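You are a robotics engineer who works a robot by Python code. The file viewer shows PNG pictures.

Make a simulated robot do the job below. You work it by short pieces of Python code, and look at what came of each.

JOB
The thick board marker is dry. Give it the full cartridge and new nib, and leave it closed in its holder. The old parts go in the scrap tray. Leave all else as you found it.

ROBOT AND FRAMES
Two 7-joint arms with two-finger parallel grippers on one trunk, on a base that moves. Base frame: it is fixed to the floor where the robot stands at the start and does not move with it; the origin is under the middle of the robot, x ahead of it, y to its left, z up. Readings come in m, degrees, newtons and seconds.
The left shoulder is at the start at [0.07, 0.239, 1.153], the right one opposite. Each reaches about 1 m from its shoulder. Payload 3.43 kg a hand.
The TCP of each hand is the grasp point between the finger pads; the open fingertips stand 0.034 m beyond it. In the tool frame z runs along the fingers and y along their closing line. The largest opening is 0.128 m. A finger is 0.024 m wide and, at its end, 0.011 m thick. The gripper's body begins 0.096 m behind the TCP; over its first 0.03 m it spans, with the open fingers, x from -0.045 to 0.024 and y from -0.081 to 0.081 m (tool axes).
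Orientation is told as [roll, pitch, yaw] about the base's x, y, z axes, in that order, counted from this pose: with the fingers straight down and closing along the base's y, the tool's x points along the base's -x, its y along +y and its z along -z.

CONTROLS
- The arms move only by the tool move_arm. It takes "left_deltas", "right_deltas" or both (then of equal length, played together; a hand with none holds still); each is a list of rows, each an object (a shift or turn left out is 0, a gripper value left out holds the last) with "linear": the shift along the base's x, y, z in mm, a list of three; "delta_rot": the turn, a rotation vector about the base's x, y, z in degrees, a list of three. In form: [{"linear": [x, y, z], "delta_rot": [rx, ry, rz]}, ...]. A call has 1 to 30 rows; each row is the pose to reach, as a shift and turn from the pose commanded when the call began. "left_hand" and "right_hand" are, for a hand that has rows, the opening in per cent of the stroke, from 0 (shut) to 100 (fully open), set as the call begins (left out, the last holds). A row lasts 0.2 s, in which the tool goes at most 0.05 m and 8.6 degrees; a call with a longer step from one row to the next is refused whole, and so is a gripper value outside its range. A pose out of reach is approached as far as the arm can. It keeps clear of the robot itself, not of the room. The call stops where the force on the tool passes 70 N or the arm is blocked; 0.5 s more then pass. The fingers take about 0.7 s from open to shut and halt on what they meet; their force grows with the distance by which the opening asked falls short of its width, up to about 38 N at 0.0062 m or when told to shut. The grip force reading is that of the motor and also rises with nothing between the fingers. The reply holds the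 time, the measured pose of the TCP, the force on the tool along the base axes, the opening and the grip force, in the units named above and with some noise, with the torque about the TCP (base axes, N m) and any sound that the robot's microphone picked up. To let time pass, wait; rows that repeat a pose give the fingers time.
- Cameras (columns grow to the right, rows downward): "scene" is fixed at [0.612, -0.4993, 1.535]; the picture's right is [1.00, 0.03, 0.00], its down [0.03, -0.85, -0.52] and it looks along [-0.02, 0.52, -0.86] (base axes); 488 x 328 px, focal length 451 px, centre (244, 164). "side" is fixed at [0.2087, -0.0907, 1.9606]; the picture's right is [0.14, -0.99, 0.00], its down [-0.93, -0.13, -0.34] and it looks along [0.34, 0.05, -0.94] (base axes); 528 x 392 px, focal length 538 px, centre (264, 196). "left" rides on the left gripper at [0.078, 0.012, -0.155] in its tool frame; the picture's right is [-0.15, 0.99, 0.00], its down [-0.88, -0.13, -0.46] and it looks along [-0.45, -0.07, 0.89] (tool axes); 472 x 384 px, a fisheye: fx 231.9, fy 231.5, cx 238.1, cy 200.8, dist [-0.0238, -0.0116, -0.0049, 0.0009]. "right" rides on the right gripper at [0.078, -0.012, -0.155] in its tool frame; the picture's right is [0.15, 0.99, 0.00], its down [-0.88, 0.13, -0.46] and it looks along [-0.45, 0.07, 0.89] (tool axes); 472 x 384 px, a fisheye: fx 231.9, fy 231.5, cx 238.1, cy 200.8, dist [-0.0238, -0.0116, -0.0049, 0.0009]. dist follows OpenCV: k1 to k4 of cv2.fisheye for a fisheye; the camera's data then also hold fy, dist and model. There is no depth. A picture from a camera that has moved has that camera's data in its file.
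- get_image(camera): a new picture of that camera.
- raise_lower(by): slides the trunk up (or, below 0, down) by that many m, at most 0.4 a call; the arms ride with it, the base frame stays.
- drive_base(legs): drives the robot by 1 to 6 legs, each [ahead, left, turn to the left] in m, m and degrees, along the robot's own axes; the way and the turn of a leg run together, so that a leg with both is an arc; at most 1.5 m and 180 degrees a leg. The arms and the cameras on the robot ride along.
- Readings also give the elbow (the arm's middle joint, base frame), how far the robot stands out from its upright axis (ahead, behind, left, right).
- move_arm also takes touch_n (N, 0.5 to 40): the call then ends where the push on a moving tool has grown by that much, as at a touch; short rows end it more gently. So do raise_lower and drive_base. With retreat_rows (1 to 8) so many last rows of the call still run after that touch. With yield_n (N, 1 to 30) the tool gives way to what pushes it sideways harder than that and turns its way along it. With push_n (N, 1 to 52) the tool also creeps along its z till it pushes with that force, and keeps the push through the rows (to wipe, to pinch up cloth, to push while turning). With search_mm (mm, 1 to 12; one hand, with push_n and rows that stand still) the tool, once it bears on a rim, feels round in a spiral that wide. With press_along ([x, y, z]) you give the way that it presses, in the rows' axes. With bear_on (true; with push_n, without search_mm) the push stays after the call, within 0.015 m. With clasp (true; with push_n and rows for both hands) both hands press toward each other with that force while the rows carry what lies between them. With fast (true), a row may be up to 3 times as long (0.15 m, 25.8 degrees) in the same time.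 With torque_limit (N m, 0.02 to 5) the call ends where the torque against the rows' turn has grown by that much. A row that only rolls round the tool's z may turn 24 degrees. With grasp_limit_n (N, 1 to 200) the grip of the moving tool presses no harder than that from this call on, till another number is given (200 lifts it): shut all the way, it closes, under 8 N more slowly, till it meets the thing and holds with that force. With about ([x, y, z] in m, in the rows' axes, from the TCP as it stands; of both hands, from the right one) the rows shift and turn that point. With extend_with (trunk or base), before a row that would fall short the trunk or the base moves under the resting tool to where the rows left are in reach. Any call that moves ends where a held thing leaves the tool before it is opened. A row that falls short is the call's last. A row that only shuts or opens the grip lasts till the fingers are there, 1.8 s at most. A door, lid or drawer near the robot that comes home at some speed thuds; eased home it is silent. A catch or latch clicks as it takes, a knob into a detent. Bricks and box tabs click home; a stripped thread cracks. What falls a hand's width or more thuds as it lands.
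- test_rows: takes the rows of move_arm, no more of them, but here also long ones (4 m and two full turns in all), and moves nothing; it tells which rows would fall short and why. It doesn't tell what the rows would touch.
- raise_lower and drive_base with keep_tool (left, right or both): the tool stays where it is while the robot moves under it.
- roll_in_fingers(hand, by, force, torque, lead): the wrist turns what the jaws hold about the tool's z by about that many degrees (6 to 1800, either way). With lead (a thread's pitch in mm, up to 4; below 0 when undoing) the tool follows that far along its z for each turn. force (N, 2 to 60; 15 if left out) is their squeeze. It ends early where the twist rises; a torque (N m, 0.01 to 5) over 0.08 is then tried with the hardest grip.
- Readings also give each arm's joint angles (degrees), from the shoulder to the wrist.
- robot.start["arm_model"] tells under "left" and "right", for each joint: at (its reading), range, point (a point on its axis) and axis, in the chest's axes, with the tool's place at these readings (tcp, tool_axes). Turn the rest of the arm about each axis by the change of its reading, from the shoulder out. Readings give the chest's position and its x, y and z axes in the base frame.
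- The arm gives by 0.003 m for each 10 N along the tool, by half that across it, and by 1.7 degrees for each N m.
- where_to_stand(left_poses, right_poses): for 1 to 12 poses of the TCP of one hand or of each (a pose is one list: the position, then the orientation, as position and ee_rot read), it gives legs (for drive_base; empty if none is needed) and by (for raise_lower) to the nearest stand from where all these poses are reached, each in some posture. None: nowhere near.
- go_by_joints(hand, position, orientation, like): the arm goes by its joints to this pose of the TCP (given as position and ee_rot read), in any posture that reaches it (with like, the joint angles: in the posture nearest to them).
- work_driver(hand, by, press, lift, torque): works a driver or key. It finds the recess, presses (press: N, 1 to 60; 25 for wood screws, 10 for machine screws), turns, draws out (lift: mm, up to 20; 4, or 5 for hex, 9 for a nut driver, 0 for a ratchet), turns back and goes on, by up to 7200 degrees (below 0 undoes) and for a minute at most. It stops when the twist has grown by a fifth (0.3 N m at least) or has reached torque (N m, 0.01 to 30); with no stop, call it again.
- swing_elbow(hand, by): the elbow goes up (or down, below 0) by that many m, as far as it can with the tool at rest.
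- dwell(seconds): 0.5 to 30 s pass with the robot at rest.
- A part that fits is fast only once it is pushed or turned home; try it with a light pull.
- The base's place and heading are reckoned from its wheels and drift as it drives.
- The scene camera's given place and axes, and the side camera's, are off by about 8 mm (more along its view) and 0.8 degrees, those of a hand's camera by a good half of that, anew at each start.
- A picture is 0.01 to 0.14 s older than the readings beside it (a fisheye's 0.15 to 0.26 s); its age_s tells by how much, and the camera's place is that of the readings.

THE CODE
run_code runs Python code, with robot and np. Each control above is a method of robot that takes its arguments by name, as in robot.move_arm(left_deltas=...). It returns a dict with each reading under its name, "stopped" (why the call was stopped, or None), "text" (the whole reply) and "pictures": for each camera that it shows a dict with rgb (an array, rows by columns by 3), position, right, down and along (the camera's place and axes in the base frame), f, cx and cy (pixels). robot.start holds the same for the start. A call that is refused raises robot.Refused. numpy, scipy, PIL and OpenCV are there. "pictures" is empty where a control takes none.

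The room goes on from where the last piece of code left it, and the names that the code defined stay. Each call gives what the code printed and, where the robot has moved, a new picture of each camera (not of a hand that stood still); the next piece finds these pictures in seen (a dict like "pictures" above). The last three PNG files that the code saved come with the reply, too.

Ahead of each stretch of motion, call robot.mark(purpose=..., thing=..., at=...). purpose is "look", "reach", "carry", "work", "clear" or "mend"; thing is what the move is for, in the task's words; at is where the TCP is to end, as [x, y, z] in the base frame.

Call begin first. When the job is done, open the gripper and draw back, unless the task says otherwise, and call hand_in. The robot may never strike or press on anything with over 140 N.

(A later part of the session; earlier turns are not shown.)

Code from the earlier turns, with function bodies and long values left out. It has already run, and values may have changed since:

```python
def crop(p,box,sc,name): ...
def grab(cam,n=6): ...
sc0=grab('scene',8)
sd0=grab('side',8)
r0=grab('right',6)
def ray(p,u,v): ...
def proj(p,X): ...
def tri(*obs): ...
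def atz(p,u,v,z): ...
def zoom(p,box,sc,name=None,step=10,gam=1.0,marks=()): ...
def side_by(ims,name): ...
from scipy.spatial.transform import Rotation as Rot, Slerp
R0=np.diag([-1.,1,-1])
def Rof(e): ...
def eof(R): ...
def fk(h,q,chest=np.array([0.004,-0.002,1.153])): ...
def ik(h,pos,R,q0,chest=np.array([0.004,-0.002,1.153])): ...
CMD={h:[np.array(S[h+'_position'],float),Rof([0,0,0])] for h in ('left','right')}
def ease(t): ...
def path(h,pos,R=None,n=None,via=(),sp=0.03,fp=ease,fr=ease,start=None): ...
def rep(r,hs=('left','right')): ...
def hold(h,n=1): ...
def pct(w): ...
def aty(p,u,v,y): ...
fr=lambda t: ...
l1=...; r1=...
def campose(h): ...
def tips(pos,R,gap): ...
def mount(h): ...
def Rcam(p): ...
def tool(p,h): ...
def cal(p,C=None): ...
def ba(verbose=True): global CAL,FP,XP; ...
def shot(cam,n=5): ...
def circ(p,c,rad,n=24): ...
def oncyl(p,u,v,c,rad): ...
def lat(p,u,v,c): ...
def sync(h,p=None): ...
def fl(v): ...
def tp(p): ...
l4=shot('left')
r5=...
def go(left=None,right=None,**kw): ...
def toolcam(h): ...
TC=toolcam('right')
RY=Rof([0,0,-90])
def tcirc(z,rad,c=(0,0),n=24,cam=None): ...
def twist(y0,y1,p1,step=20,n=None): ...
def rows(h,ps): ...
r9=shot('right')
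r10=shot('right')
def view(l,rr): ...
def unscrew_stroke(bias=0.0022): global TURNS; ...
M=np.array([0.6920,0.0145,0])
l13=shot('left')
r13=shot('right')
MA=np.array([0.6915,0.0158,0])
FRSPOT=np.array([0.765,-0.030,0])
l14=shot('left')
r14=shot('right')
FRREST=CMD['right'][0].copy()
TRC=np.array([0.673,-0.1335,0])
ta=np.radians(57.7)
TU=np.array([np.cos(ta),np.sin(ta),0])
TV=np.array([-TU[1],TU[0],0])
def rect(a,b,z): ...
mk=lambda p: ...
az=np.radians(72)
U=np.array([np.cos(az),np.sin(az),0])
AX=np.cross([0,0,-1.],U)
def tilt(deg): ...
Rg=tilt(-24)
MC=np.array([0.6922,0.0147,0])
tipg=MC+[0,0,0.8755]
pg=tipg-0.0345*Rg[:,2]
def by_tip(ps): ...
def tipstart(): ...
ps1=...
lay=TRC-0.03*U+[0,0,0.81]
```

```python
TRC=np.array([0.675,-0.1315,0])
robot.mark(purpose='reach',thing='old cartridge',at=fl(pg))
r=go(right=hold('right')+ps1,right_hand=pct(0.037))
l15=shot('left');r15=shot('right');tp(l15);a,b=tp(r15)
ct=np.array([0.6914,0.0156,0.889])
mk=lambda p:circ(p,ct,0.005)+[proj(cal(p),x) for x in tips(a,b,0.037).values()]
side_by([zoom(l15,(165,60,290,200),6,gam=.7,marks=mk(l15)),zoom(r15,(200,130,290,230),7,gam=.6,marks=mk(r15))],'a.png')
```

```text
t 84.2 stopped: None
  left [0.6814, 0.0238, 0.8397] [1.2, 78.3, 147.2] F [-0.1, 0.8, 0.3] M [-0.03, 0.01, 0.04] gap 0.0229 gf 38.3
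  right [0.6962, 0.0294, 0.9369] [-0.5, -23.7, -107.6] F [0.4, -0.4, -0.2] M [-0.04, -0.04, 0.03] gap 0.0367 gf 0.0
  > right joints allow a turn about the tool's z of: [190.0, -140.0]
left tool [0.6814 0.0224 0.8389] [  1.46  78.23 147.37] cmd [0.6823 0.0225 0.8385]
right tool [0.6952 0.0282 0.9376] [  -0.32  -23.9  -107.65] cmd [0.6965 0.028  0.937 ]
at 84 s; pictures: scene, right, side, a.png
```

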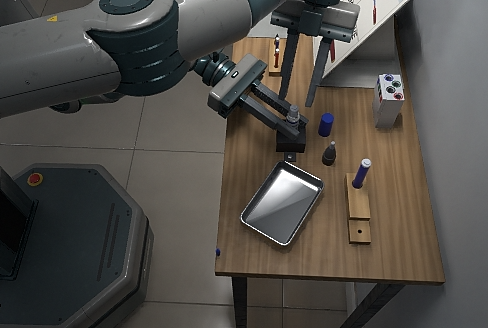

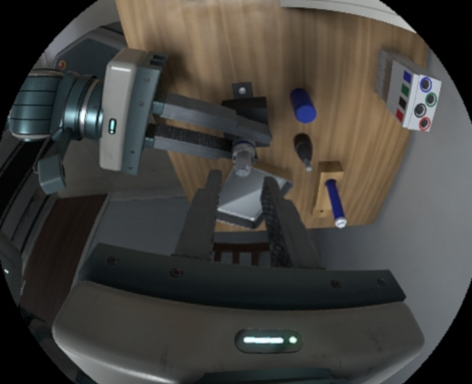

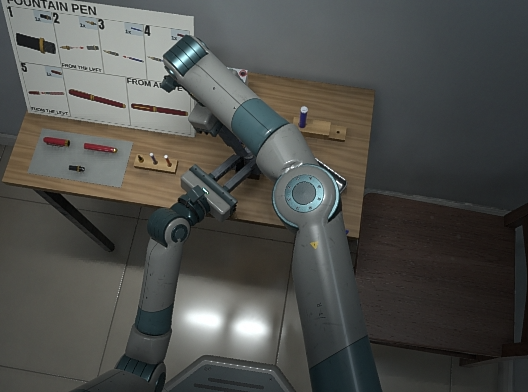

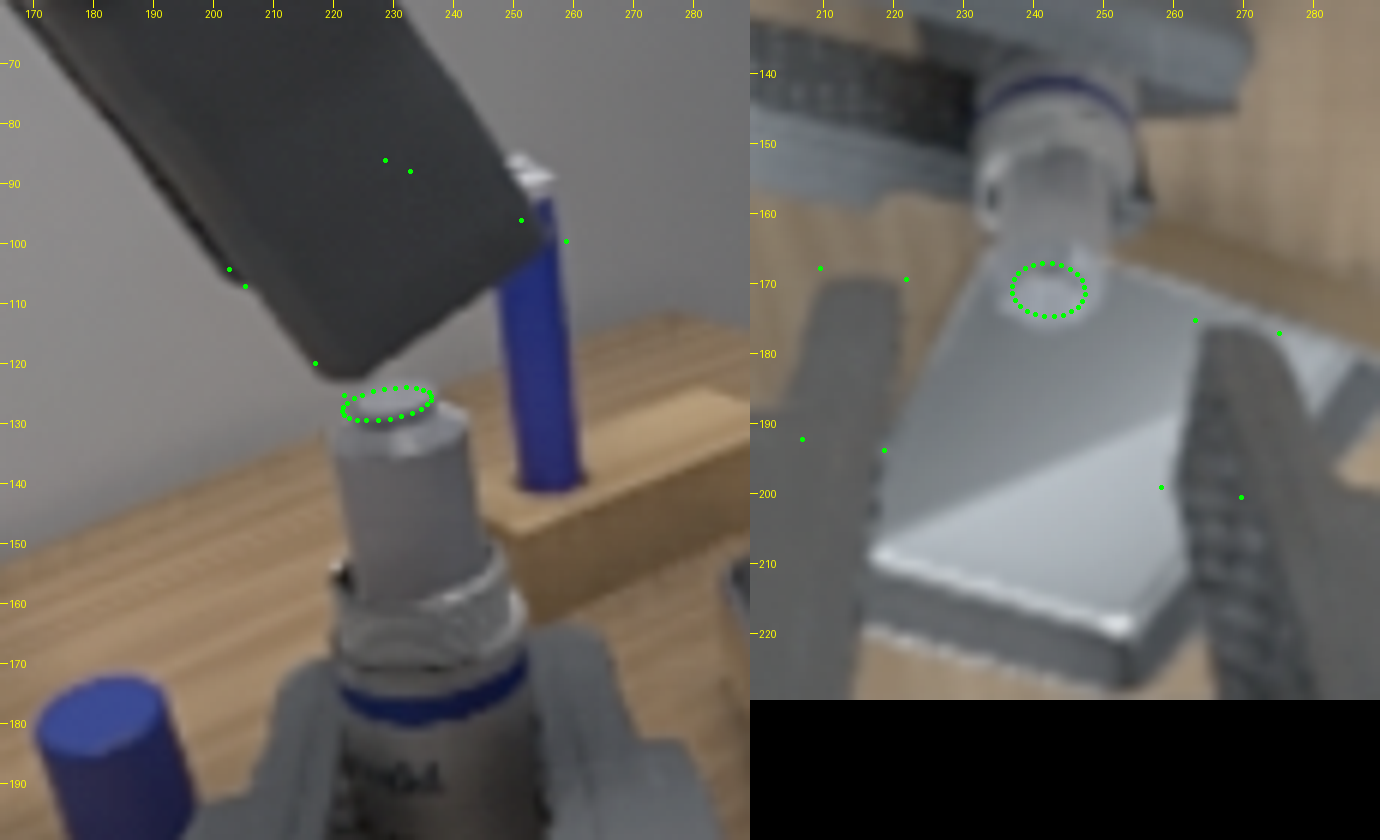

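```python
pg=pg+[0.0007,0.0004,0.0005]
r=go(right=path('right',pg,n=4))
r=go(right=hold('right'),right_hand=0,grasp_limit_n=20)
l16=shot('left');r16=shot('right')
if 0.012<r['right_finger_gap']<0.0175:
    robot.mark(purpose='carry',thing='old cartridge: out of the barrel, into the scrap tray',at=fl(lay-0.0345*tilt(54)[:,2]))
    r=go(right=path('right',pg+[0,0,0.102],n=8),touch_n=15)
l17=shot('left');r17=shot('right');tp(r17)
side_by([zoom(l16,(165,60,290,200),5,gam=.7),zoom(l17,(165,0,290,200),5,gam=.7)],'a.png')
```

```text
t 85.3 stopped: None
  left [0.6814, 0.0238, 0.8397] [1.3, 78.3, 147.2] F [0.0, 0.8, 0.4] M [-0.02, -0.02, -0.01] gap 0.0229 gf 38.3
  right [0.6963, 0.0298, 0.9081] [-0.5, -23.7, -107.6] F [-0.9, -0.2, -0.3] M [0.0, 0.01, 0.02] gap 0.0367 gf 0.2
  > right joints allow a turn about the tool's z of: [190.0, -140.0]
t 86.8 stopped: None
  left [0.6814, 0.0237, 0.8397] [1.0, 78.4, 147.0] F [0.5, -1.4, 1.9] M [0.03, 0.0, 0.02] gap 0.0229 gf 38.6
  right [0.6966, 0.0303, 0.9078] [-0.8, -24.0, -107.4] F [0.2, 0.2, 0.2] M [0.02, 0.04, -0.05] gap 0.0145 gf 18.7
  > right joints allow a turn about the tool's z of: [190.0, -140.0]
t 92.1 stopped: None
  left [0.6814, 0.0238, 0.8397] [1.2, 78.4, 147.1] F [-0.2, -0.3, 1.2] M [0.02, -0.02, 0.03] gap 0.0229 gf 37.8
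  right [0.6964, 0.0288, 1.0096] [-0.7, -24.0, -107.5] F [0.2, -0.4, 0.2] M [-0.01, 0.0, -0.01] gap 0.0145 gf 18.6
  > right joints allow a turn about the tool's z of: [200.0, -140.0]
right tool [0.6956 0.0273 1.0106] [  -0.54  -24.15 -107.55] cmd [0.6972 0.0284 1.0095]
at 92 s; pictures: scene, right, side, a.png
```

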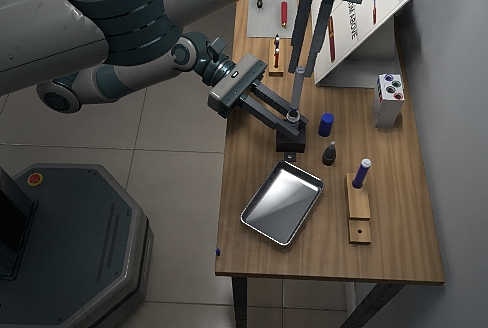

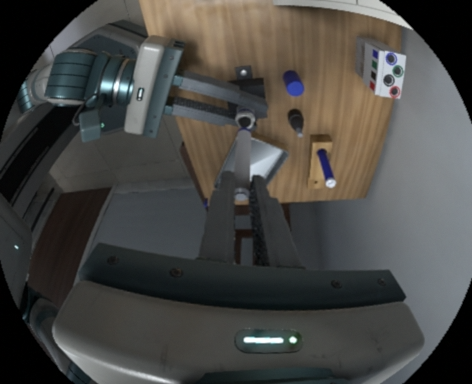

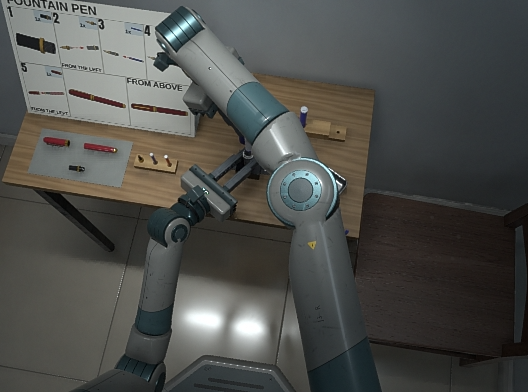

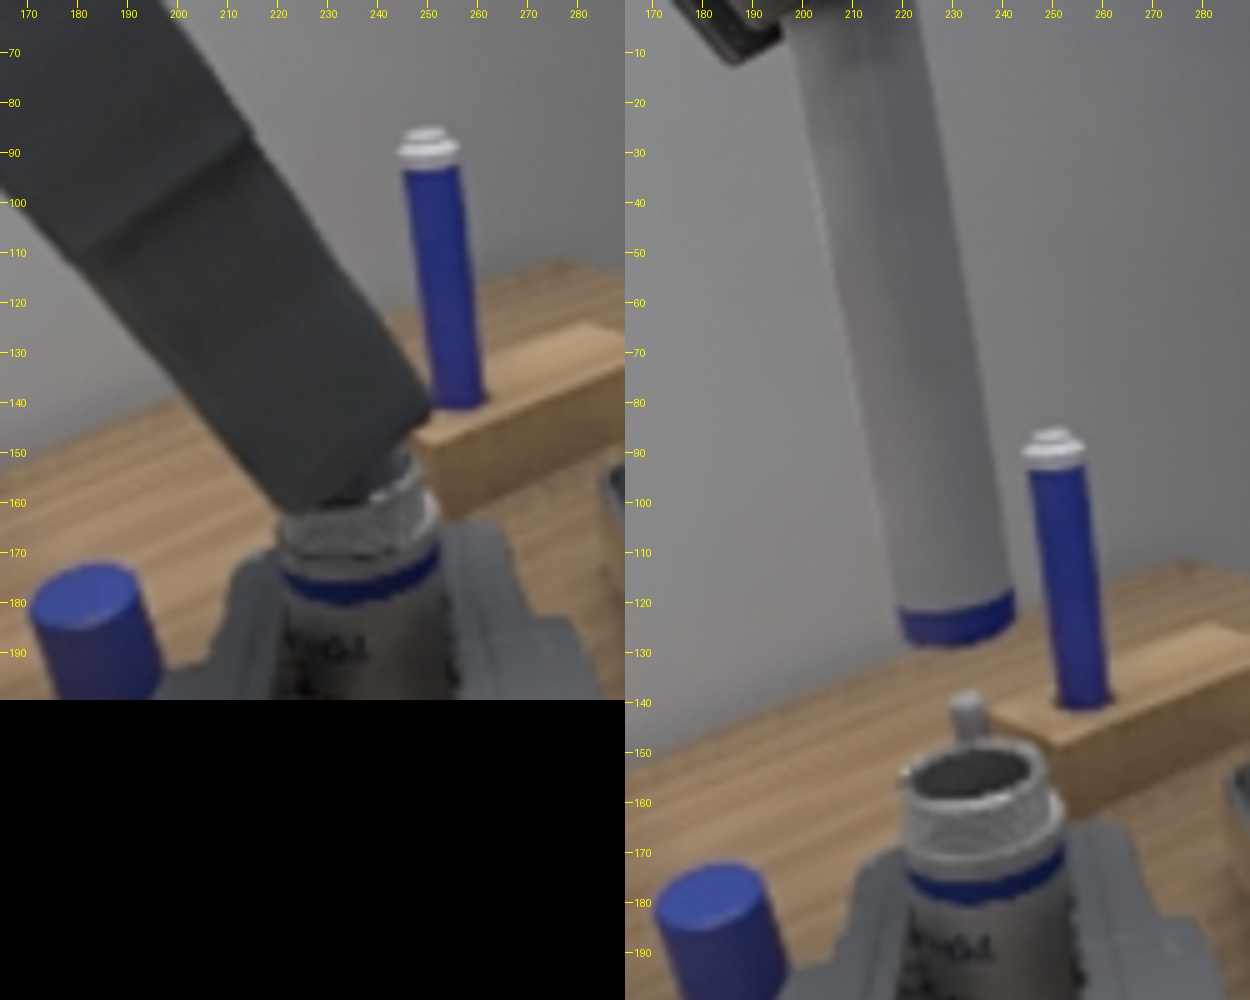

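```python
p0,Ra=CMD['right'];end0=p0+0.0345*Ra[:,2]-[0,0,0.089];eo=Ra.T@(end0-p0)
endT=TRC+0.054*U+[0,0,0.7945]
ps=path('right',endT,tilt(55),n=15,via=[endT+[0,0,0.115],endT+[0,0,0.07]],start=(end0,Ra),fr=lambda t:ease(min(1,t/0.87)))
ps=[(p-R@eo,R) for p,R in ps]
q=np.array(r['right_joint angles'])
for p,R in ps[::2]:
    q,e=ik('right',p,R,q);print((p+R@eo).round(3),q.round(0),fk('right',q)[2][3].round(2))
print('chair back top',tri((cal(r0),10,130),(cal(l1),397,66)),tri((cal(r0),45,278),(cal(l1),397,66)))
t=robot.test_rows(right_deltas=rows('right',ps))['text'];print(t)
```

```text
[0.693 0.008 0.89 ] [ 99.  -8. -97.  44. -85. 110. -22.] [ 0.48 -0.15  1.22]
[ 0.693 -0.011  0.893] [ 99.   6. -91.  64. -84. 103. -15.] [ 0.49 -0.26  1.22]
[ 0.692 -0.036  0.893] [ 96.  21. -86.  81. -84.  93. -12.] [ 0.48 -0.37  1.2 ]
[ 0.692 -0.061  0.883] [ 89.  36. -81.  93. -85.  80. -15.] [ 0.44 -0.46  1.16]
[ 0.692 -0.076  0.859] [ 79.  46. -77.  98. -84.  65. -24.] [ 0.38 -0.53  1.1 ]
[ 0.692 -0.079  0.833] [ 67.  51. -73.  98. -78.  51. -37.] [ 0.34 -0.56  1.05]
[ 0.692 -0.08   0.81 ] [ 57.  52. -68.  95. -70.  45. -51.] [ 0.32 -0.56  1.01]
[ 0.692 -0.08   0.794] [ 56.  52. -68.  94. -70.  44. -53.] [ 0.32 -0.56  1.  ]
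chair back top (array([ 0.5258, -0.5264,  0.9773]), [0.1722, 0.1722]) (array([ 0.7724, -0.7732,  0.9096]), [0.0, 0.0])
every row is in reach
at 92 s; pictures: scene, side
```

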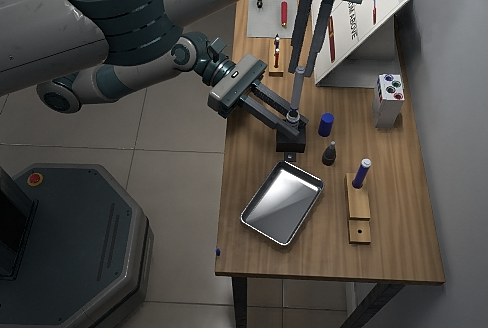

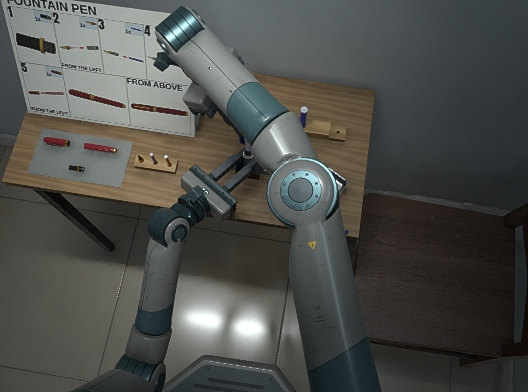

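```python
r=go(right=ps)
l18=shot('left');r18=shot('right');tp(r18)
side_by([zoom(l18,(275,115,460,220),5,gam=.7,step=20),zoom(r18,(170,60,320,230),3.3,step=20)],'a.png')
```

```text
t 96.3 stopped: None
  left [0.6816, 0.023, 0.8396] [0.2, 78.3, 146.2] F [0.7, 2.5, 0.8] M [0.06, -0.05, 0.01] gap 0.0229 gf 38.0
  right [0.654, -0.1876, 0.8322] [0.3, 55.1, -107.5] F [-0.7, 0.5, -0.7] M [-0.02, 0.01, 0.01] gap 0.0145 gf 19.0
  > right joints allow a turn about the tool's z of: [300.0, -120.0]
right tool [ 0.6532 -0.1887  0.8308] [   0.29   55.22 -107.53] cmd [ 0.656  -0.1901  0.8313]
at 96 s; pictures: scene, right, side, a.png
```

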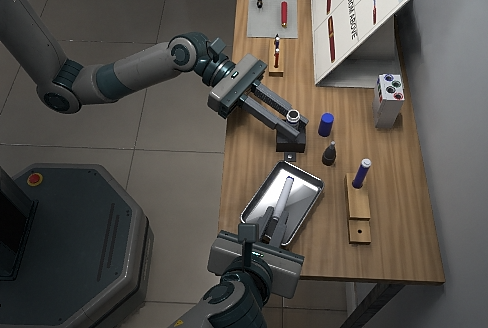

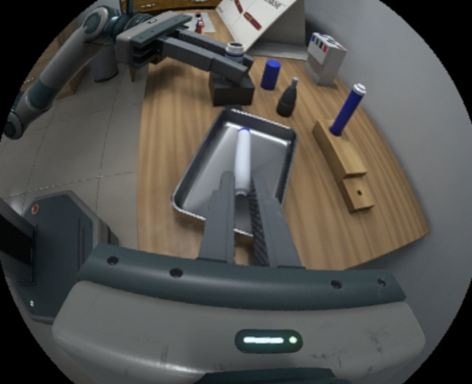

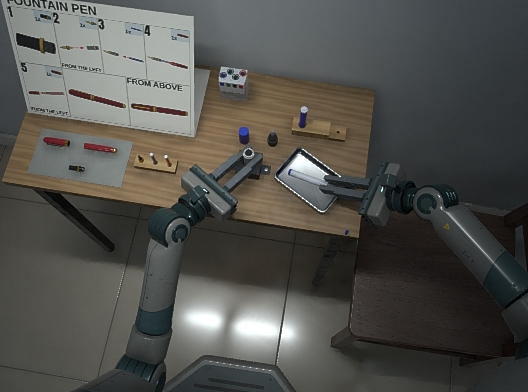

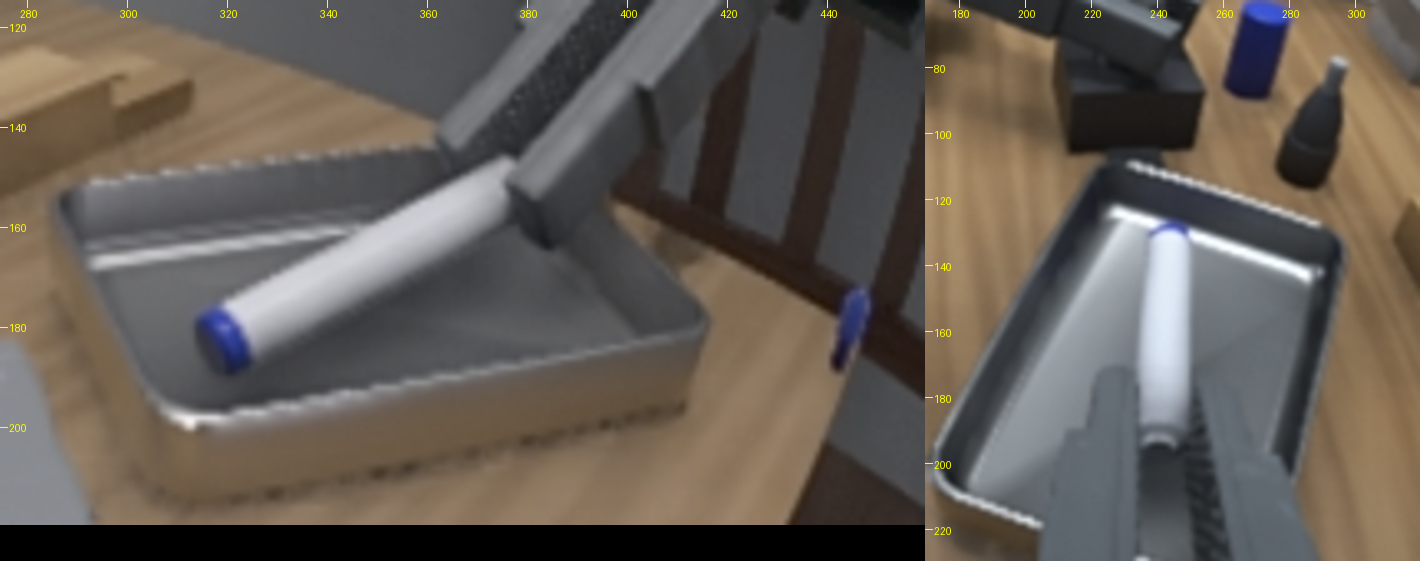

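```python
r=go(right=path('right',CMD['right'][0]+[0,0.001,-0.011],n=4),touch_n=2.5)
NC=np.array([0.8085,-0.0945,0])
st=tipstart()
ps=by_tip(path('right',NC+[0,0,0.905],RY,n=13,via=[st[0]+[0,0,0.12],NC+[0,0,0.97]],fr=lambda t:np.clip((t-0.1)/0.85,0,1),start=st))
t=robot.test_rows(right_deltas=rows('right',ps+[(NC+[0,0,0.90],RY),(NC+[0,0,0.96],RY)]))['text'];print(t)
if t.startswith('every'):
    robot.mark(purpose='clear',thing='old cartridge',at=fl(CMD['right'][0]))
    r=go(right=hold('right'),right_hand=pct(0.032))
    robot.mark(purpose='reach',thing='full cartridge',at=fl(NC+[0,0,0.902]))
    r=go(right=ps)
l19=shot('left');r19=shot('right');a,b=tp(r19)
ct=np.array([0.808,-0.094,0.884])
mk=lambda p:circ(p,ct,0.005,12)+circ(p,ct-[0,0,0.08],0.0078,12)+[proj(cal(p),x) for x in tips(a,b,0.032).values()]
side_by([zoom(l19,(225,50,285,155),9,gam=.7,marks=mk(l19)),zoom(r19,(205,125,285,215),9,gam=.7,marks=mk(r19))],'a.png')
```

```text
t 97.5 stopped: None
  left [0.6815, 0.023, 0.8396] [0.2, 78.3, 146.2] F [1.6, 1.7, 1.0] M [0.05, -0.07, 0.03] gap 0.0229 gf 38.1
  right [0.6542, -0.188, 0.822] [0.3, 55.5, -107.5] F [0.1, -0.7, 0.4] M [0.14, -0.06, 0.02] gap 0.0146 gf 17.9
  > right joints allow a turn about the tool's z of: [300.0, -120.0]
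every row is in reach
t 98.1 stopped: None
  left [0.6815, 0.023, 0.8396] [0.2, 78.3, 146.2] F [1.2, 2.3, 1.1] M [0.07, -0.07, 0.0] gap 0.0229 gf 37.3
  right [0.6544, -0.1865, 0.8199] [0.4, 55.2, -107.6] F [0.6, 0.4, 0.4] M [-0.02, -0.03, 0.01] gap 0.0317 gf 0.0
  > right joints allow a turn about the tool's z of: [300.0, -120.0]
t 101.9 stopped: None
  left [0.6815, 0.0232, 0.8396] [0.9, 78.5, 147.0] F [0.6, -0.1, 0.9] M [-0.02, -0.05, 0.01] gap 0.0229 gf 38.2
  right [0.8077, -0.0931, 0.9388] [-0.1, 0.4, -89.6] F [0.1, 0.0, 0.7] M [0.02, 0.0, 0.0] gap 0.0317 gf 0.0
  > right joints allow a turn about the tool's z of: [230.0, -110.0]
right tool [ 0.8087 -0.0953  0.9398] [ -0.12   0.18 -89.62] cmd [ 0.8085 -0.0945  0.9395]
at 102 s; pictures: scene, right, side, a.png
```

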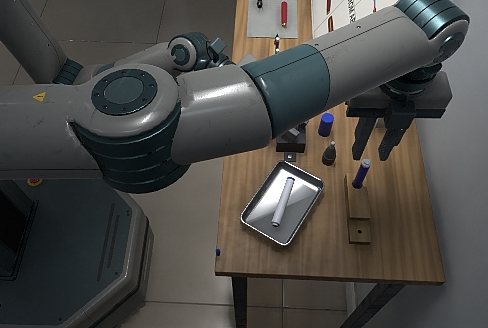

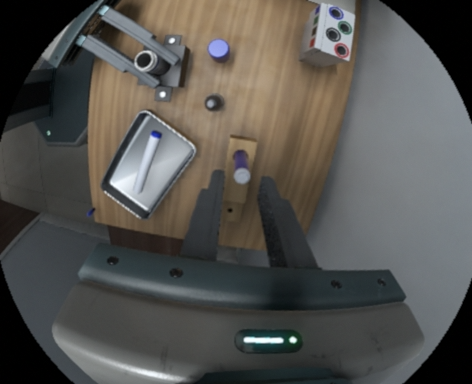

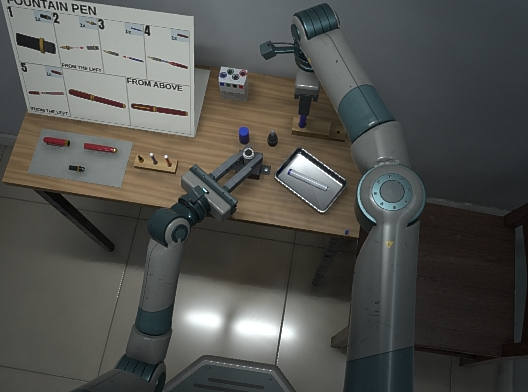

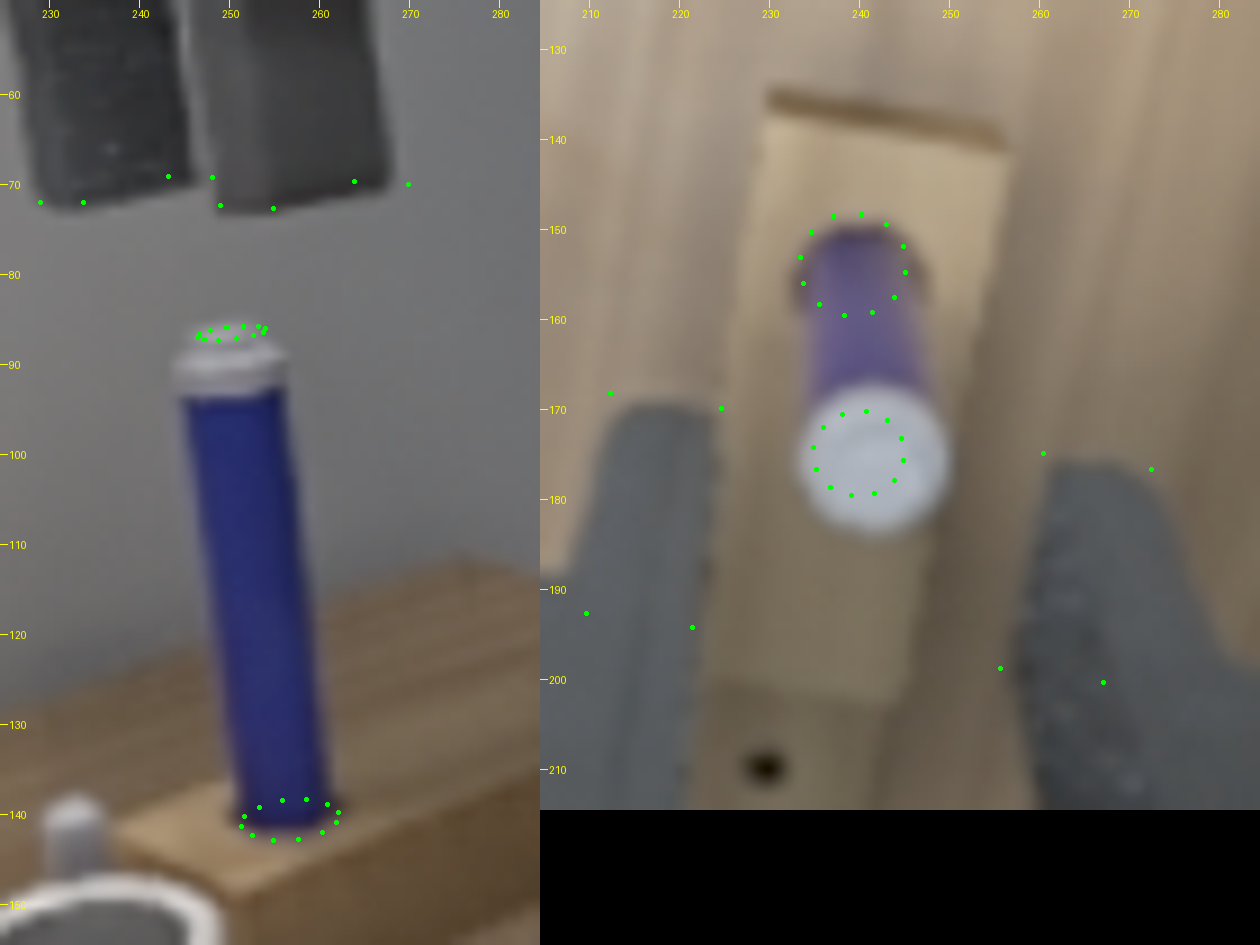

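```python
o=atz(TC,241.4,175.6,0.0585);o2=atz(TC,240,155.7,0.135);print(o,o2)
d=RY@[o[0],o[1]-0.0005,0]
g=NC+d+[0,0,0.9028]
r=go(right=path('right',g,n=4))
r=go(right=hold('right'),right_hand=0,grasp_limit_n=20)
if 0.012<r['right_finger_gap']<0.0175:
    B=np.array([0.692,0.0150,0])
    robot.mark(purpose='carry',thing='full cartridge: into the barrel',at=fl(B+[0,0,0.908]))
    up=path('right',g+[0,0,0.028],n=3,fp=lambda t:t**1.5)
    ps=up+path('right',B+[0,0,0.998],n=10,via=[g+[0,0,0.13],B+[0,0,1.035]],start=up[-1],fp=lambda t:0.6*t+0.4*np.sin(t*np.pi/2))
    r=go(right=ps)
l20=shot('left');r20=shot('right');a,b=tp(r20)
side_by([zoom(l20,(195,100,270,185),10,gam=.7),zoom(r20,(220,135,265,200),14,gam=.6)],'a.png')
```

```text
[-0.0003  0.0012  0.0585] [-0.0011  0.0009  0.135 ]
t 103.2 stopped: None
  left [0.6815, 0.0232, 0.8396] [0.9, 78.5, 146.9] F [0.8, 0.7, 1.2] M [0.02, -0.07, 0.02] gap 0.0229 gf 37.6
  right [0.8081, -0.093, 0.9018] [-0.1, 0.4, -89.6] F [0.7, 0.2, 0.5] M [-0.02, 0.03, -0.03] gap 0.0317 gf 0.1
  > right joints allow a turn about the tool's z of: [230.0, -110.0]
t 104.7 stopped: None
  left [0.6815, 0.0232, 0.8396] [0.9, 78.5, 146.9] F [0.2, -0.2, 0.3] M [-0.03, -0.06, 0.02] gap 0.0229 gf 38.1
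  right [0.8086, -0.093, 0.9013] [-0.4, 0.4, -89.6] F [-0.2, -0.6, 0.1] M [0.01, 0.05, 0.01] gap 0.0149 gf 18.3
  > right joints allow a turn about the tool's z of: [230.0, -110.0]
t 107.7 stopped: None
  left [0.6816, 0.0232, 0.8396] [1.0, 78.4, 147.0] F [0.4, -0.9, 1.0] M [-0.03, -0.02, -0.01] gap 0.0229 gf 38.2
  right [0.69, 0.0156, 0.9971] [-0.4, 0.4, -89.6] F [0.7, 0.4, -0.7] M [0.0, -0.02, 0.0] gap 0.0149 gf 18.4
  > right joints allow a turn about the tool's z of: [220.0, -140.0]
right tool [0.69   0.0147 0.9982] [ -0.38   0.3  -89.59] cmd [0.692 0.015 0.998]
at 108 s; pictures: scene, right, side, a.png
```

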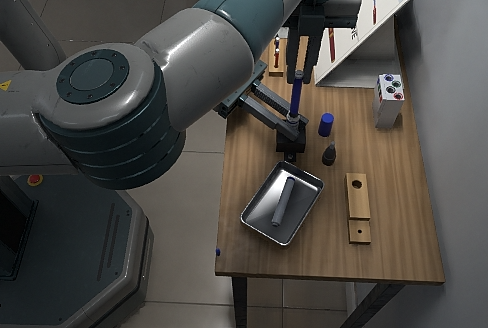

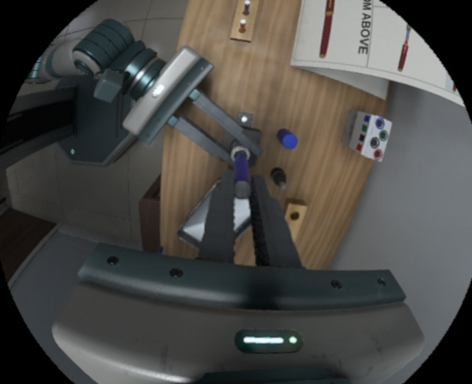

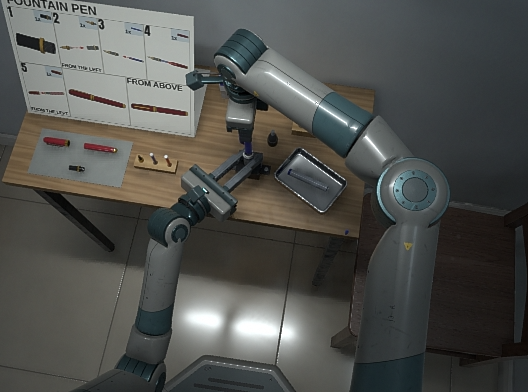

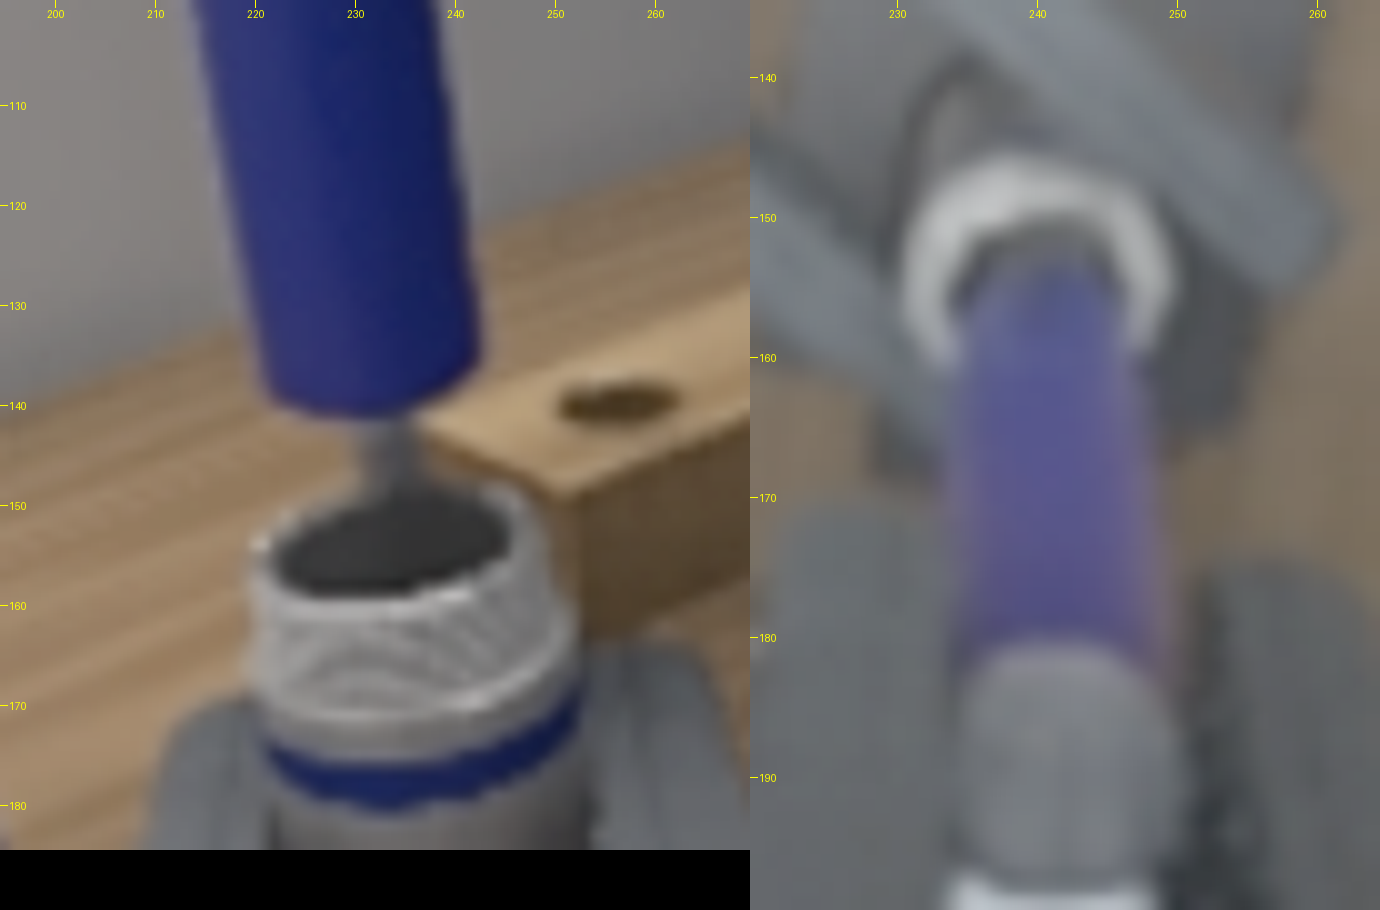

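```python
def latv(p,u,v,c):
    o,d=ray(cal(p),u,v);o2=o[:2]-np.array(c[:2]);n=np.array([d[1],-d[0]]);n/=np.linalg.norm(n);return n,float(o2@n)
def offs(pairs,c=MA):
    A=[];b=[]
    for p,held,hole in pairs:
        n1,a1=latv(p,*held,c);n2,a2=latv(p,*hole,c);A.append((n1+n2)/2);b.append(a2-a1)
    print(np.round(A,2).tolist(),np.round(np.array(b)*1000,2));return np.r_[np.linalg.lstsq(np.array(A),np.array(b),rcond=None)[0],0]
d=offs([(l20,(231.0,130),(233.7,153.7)),(r20,(240.3,162),(239.7,155.6))]);print(d)
print(lat(l20,226.5,103,MA),lat(l20,231,130,MA),lat(l20,233.7,153.7,MA),lat(l20,221.7,155.5,MA),lat(l20,245.7,152,MA))
```

```text
[[-0.51, -0.86], [-0.98, -0.18]] [-0.85  0.55]
[-0.00082751  0.00147247  0.        ]
(0.89, 0.9048) (0.89, 0.8855) (0.04, 0.8674) (-8.49, 0.8678) (8.57, 0.8674)
at 108 s; pictures: none, as the robot has not moved
```

```python
B=B+[-0.0007,0.0013,0]
ps=[(B+[0,0,0.994],RY),(B+[0,0,0.989],RY)]
ps+=path('right',B+[0,0,0.912],n=6,start=ps[-1],fp=lambda t:t)
ps+=path('right',B+[0,0,0.9045],n=4,start=ps[-1],fp=lambda t:t)
r=go(right=ps,touch_n=4)
l21=shot('left');r21=shot('right');a,b=tp(r21)
side_by([zoom(l21,(195,100,270,185),10,gam=.7),zoom(r21,(215,150,270,210),12,gam=.6)],'a.png')
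```

```text
t 112.3 stopped: None
  left [0.6814, 0.0235, 0.8396] [0.6, 78.4, 146.4] F [1.3, 1.2, 0.8] M [0.02, -0.08, 0.0] gap 0.0229 gf 38.4
  right [0.6894, 0.018, 0.9076] [-0.3, 0.3, -89.6] F [0.2, -1.2, 3.8] M [-0.07, 0.0, 0.0] gap 0.0149 gf 18.1
  > right joints allow a turn about the tool's z of: [200.0, -140.0]
right tool [0.6892 0.0152 0.9067] [ -0.39   0.22 -89.62] cmd [0.6913 0.0163 0.9045]
at 112 s; pictures: scene, right, side, a.png
```

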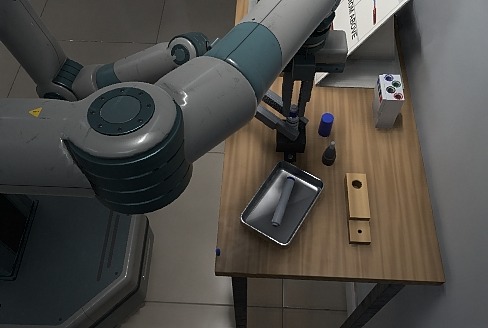

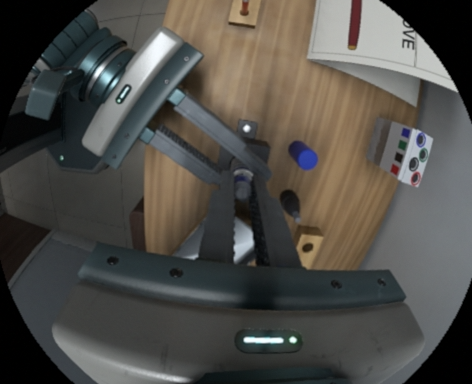

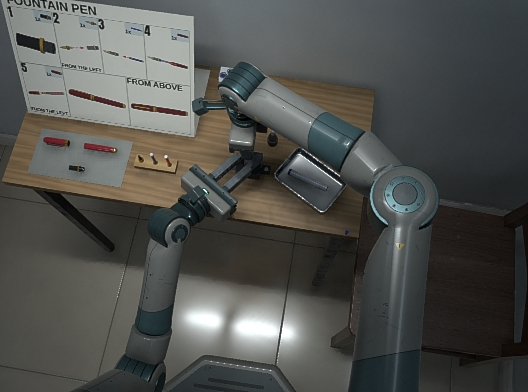

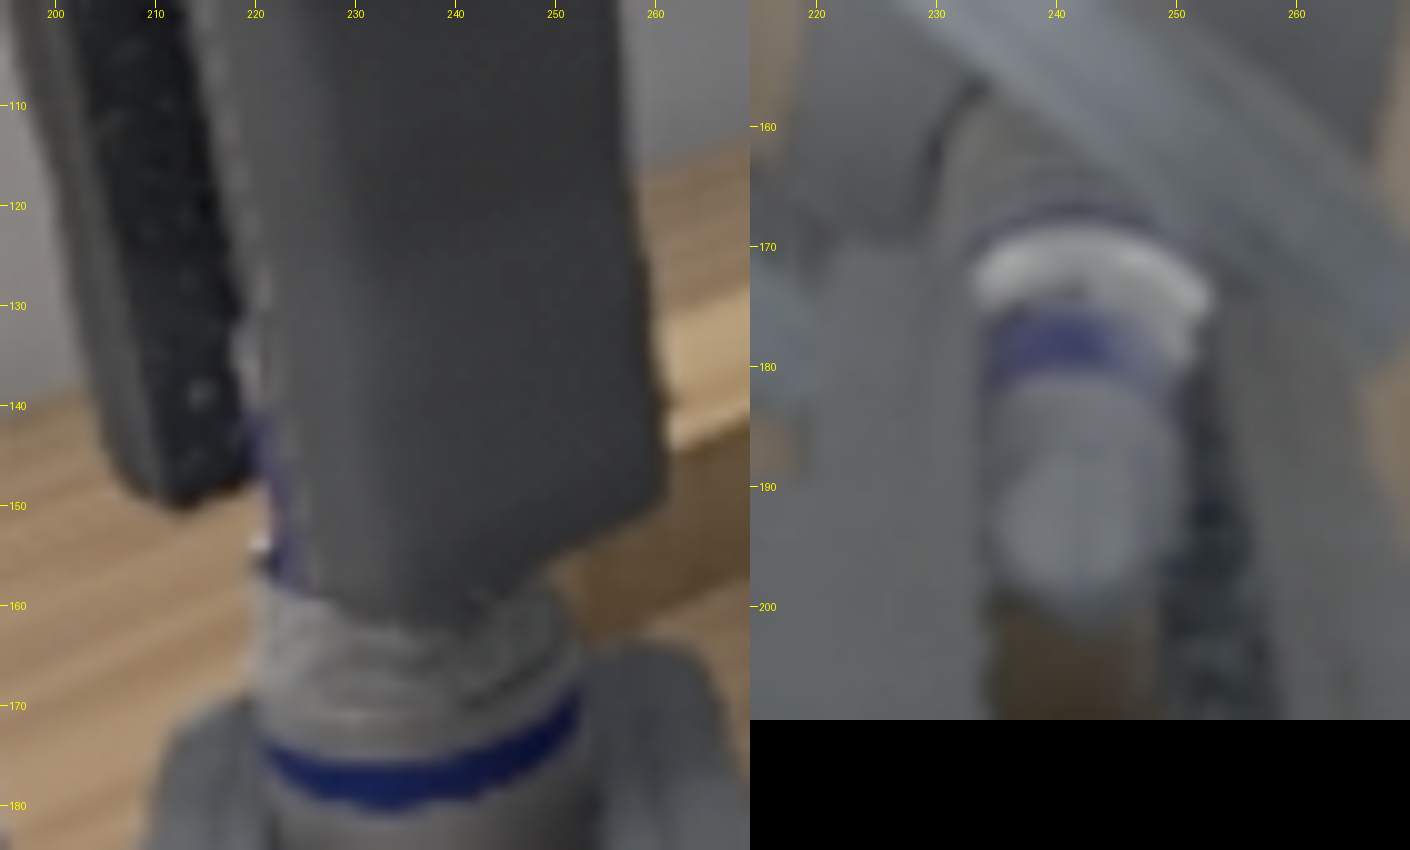

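```python
robot.mark(purpose='reach',thing="marker's front section",at=fl(FRREST))
c=CMD['right'][0]
ps=path('right',FRSPOT+[0,0,0.885],R0,n=13,via=[c+[0,0,0.06],FRSPOT+[0,0,0.97]],fr=lambda t:np.clip((t-0.15)/0.85,0,1),fp=lambda t:t)
r=go(right=hold('right')+ps,right_hand=pct(0.040))
l22=shot('left');r22=shot('right');a,b=tp(r22)
dz=0.885-FRREST[2]
side_by([zoom(l14,(210,110,260,185),8,gam=.7),zoom(l22,(210,110,260,185),8,gam=.7),zoom(r22,(215,140,270,200),12,gam=.6,marks=tcirc(-0.022+dz,.0038,n=12)+tcirc(0.018+dz,.0125)+tcirc(0.04+dz,.0128))],'a.png')
```

```text
t 115.9 stopped: None
  left [0.6815, 0.0234, 0.8396] [0.8, 78.3, 146.8] F [-0.4, 0.1, 1.0] M [0.03, -0.06, 0.0] gap 0.0229 gf 37.4
  right [0.7622, -0.0279, 0.8834] [0.0, 0.3, 0.1] F [-1.0, -0.3, 0.6] M [0.01, 0.01, 0.0] gap 0.0397 gf 0.1
  > right joints allow a turn about the tool's z of: [310.0, -30.0]
right tool [ 0.7637 -0.0279  0.8837] [-0.02  0.43  0.13] cmd [ 0.765 -0.03   0.885]
at 116 s; pictures: scene, right, side, a.png
```

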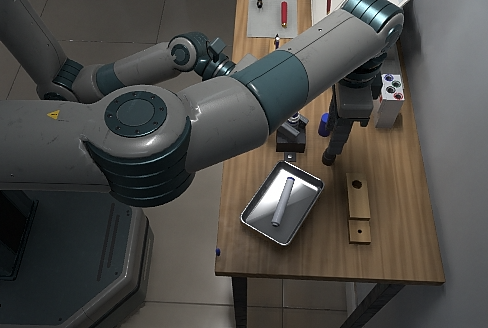

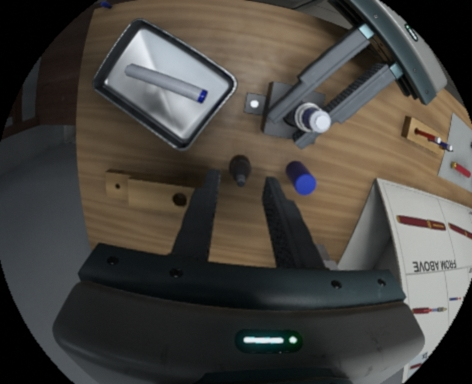

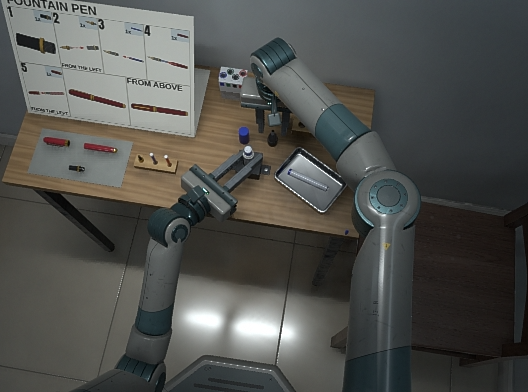

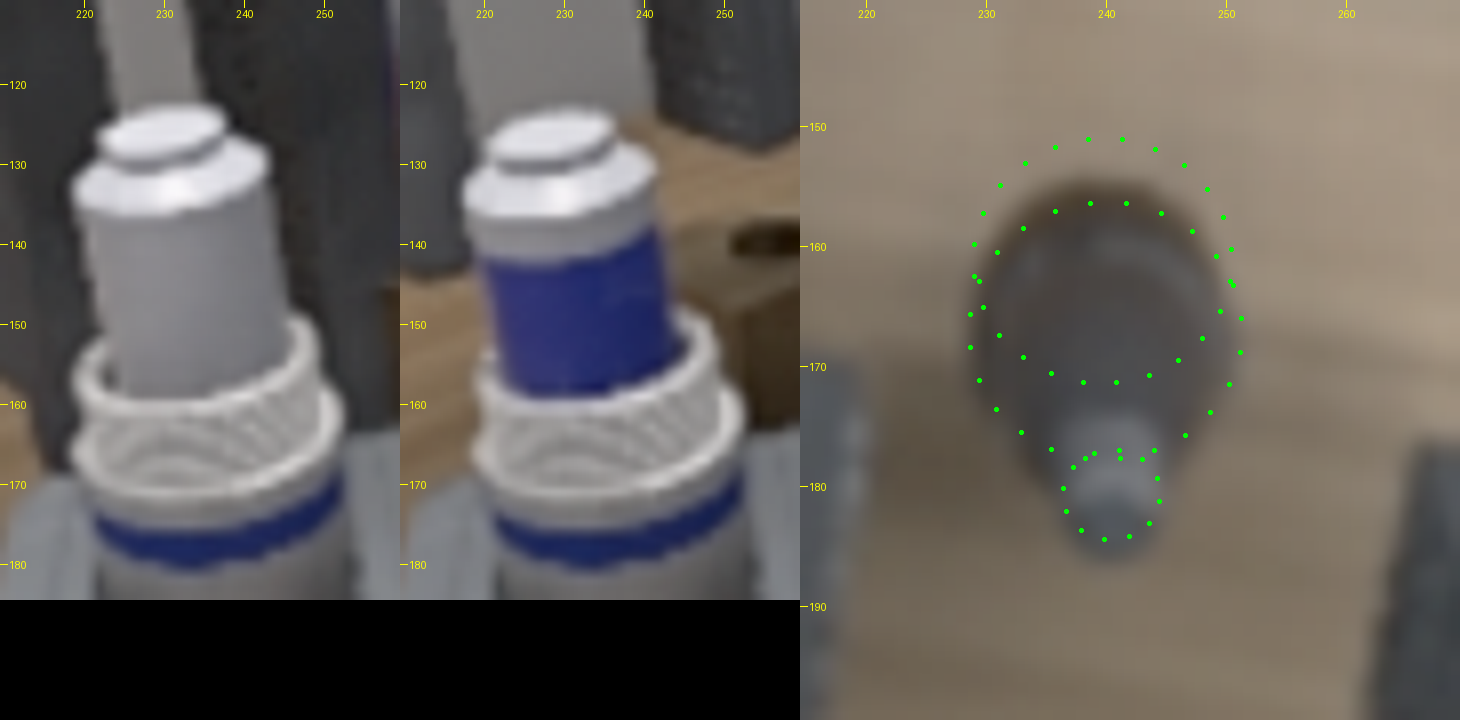

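```python
CMD['right'][1]=Rof([0,0.25,0.1])
r=go(right=path('right',FRREST+[0.0015,0,0.0008],R0,n=5))
l23=shot('left');r23=shot('right');a,b=tp(r23)
mks=tcirc(-0.022,.0038,n=12)+tcirc(0.018,.0125)
side_by([zoom(r14,(215,160,270,230),11,gam=.6,marks=mks),zoom(r23,(215,160,270,230),11,gam=.6,marks=mks)],'a.png')
```

```text
t 117.3 stopped: None
  left [0.6815, 0.0234, 0.8396] [0.9, 78.3, 146.8] F [0.5, 0.1, 0.2] M [0.03, -0.01, 0.0] gap 0.0229 gf 37.5
  right [0.7642, -0.028, 0.8208] [0.0, 0.0, 0.1] F [0.0, 0.5, -0.4] M [0.01, 0.01, 0.01] gap 0.0397 gf 0.1
  > right joints allow a turn about the tool's z of: [310.0, -30.0]
right tool [ 0.7649 -0.0285  0.8202] [-0.07 -0.09  0.14] cmd [ 0.7665 -0.03    0.8204]
at 117 s; pictures: scene, right, side, a.png
```

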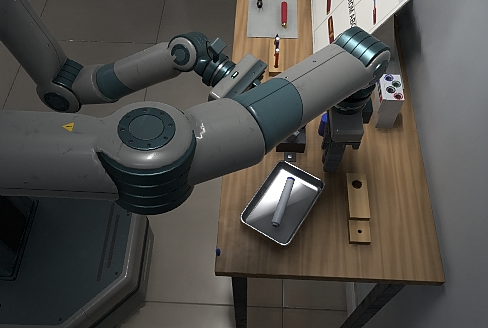

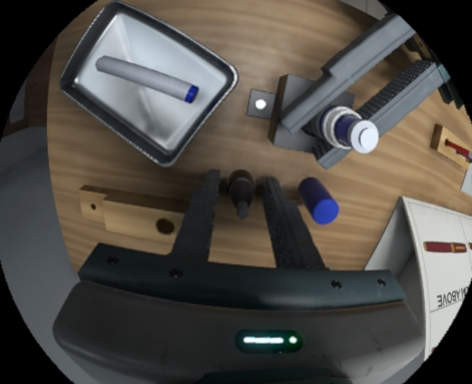

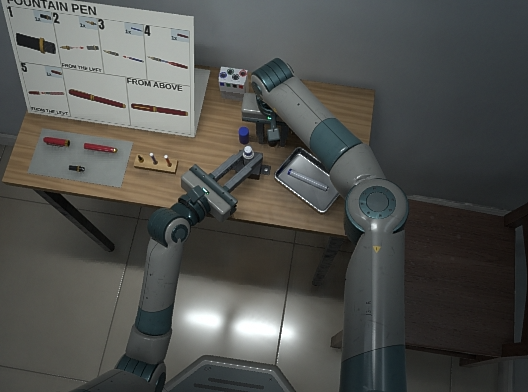

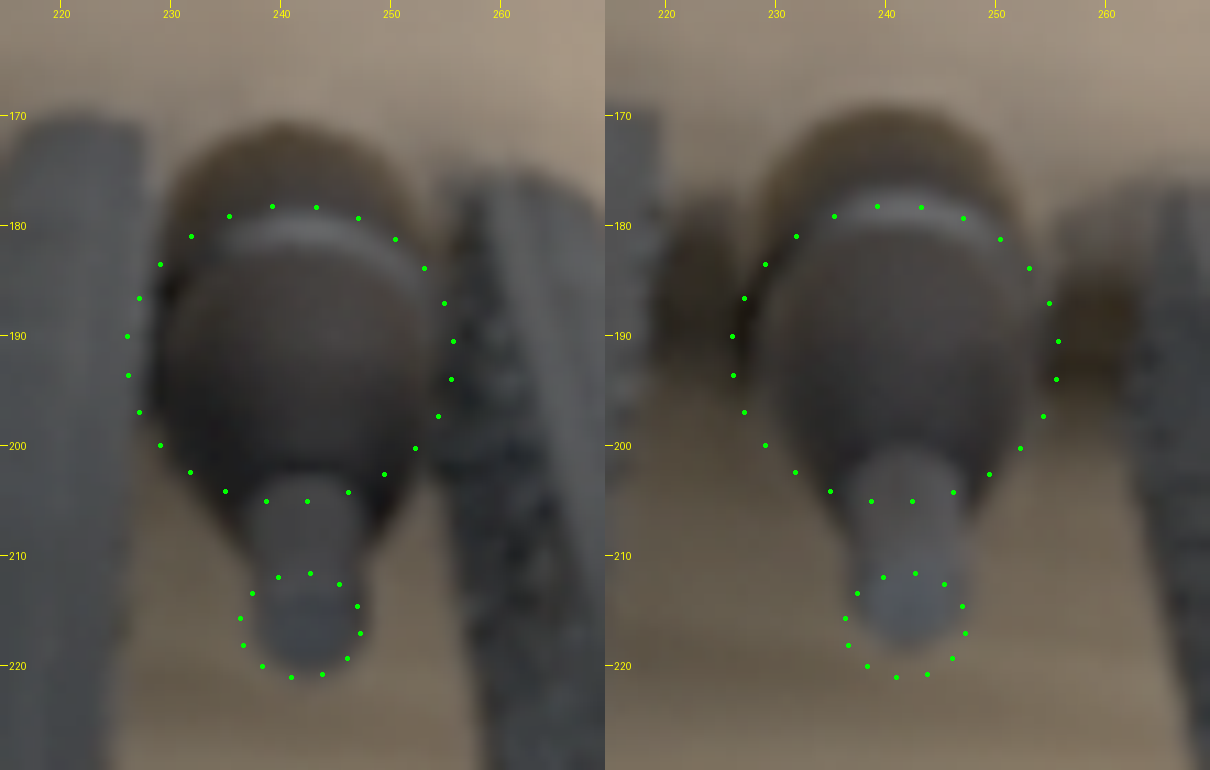

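```python
g=CMD['right'][0]+[-0.0012,-0.0003,-0.0003]
r=go(right=[(g,R0)]*2,right_hand=0,grasp_limit_n=25)
if 0.023<r['right_finger_gap']<0.027:
    robot.mark(purpose='carry',thing="marker's front section: back on the barrel",at=fl(M+[0,0,0.906]))
    r=go(right=path('right',M+[0,0,0.937],n=8,via=[FRSPOT+[0,0,0.93],FRSPOT+[0,0,0.965],M+[0,0,0.965]]))
l24=shot('left');r24=shot('right');a,b=tp(r24)
side_by([zoom(l13,(195,60,270,185),6,gam=.6),zoom(l24,(195,60,270,185),6,gam=.6),zoom(r24,(215,150,270,230),9,gam=.6,marks=mks)],'a.png')
```

```text
t 118.5 stopped: None
  left [0.6815, 0.0234, 0.8396] [1.0, 78.3, 146.9] F [1.1, -0.9, 1.2] M [0.01, -0.02, -0.01] gap 0.0229 gf 37.8
  right [0.7641, -0.0268, 0.8209] [-0.1, 0.2, 0.0] F [-0.3, -0.7, -0.4] M [-0.01, 0.02, 0.0] gap 0.0252 gf 22.5
  > right joints allow a turn about the tool's z of: [310.0, -30.0]
t 120.6 stopped: None
  left [0.6815, 0.0233, 0.8396] [1.0, 78.3, 147.0] F [0.0, 0.5, 0.3] M [0.02, 0.01, 0.02] gap 0.0229 gf 38.3
  right [0.6905, 0.0166, 0.9377] [-0.1, 0.2, 0.0] F [-0.4, 0.7, -0.1] M [-0.01, -0.02, 0.0] gap 0.025 gf 22.0
  > right joints allow a turn about the tool's z of: [290.0, -50.0]
right tool [0.6906 0.0165 0.9374] [-0.07  0.12  0.13] cmd [0.692  0.0145 0.937 ]
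at 121 s; pictures: scene, right, side, a.png
```

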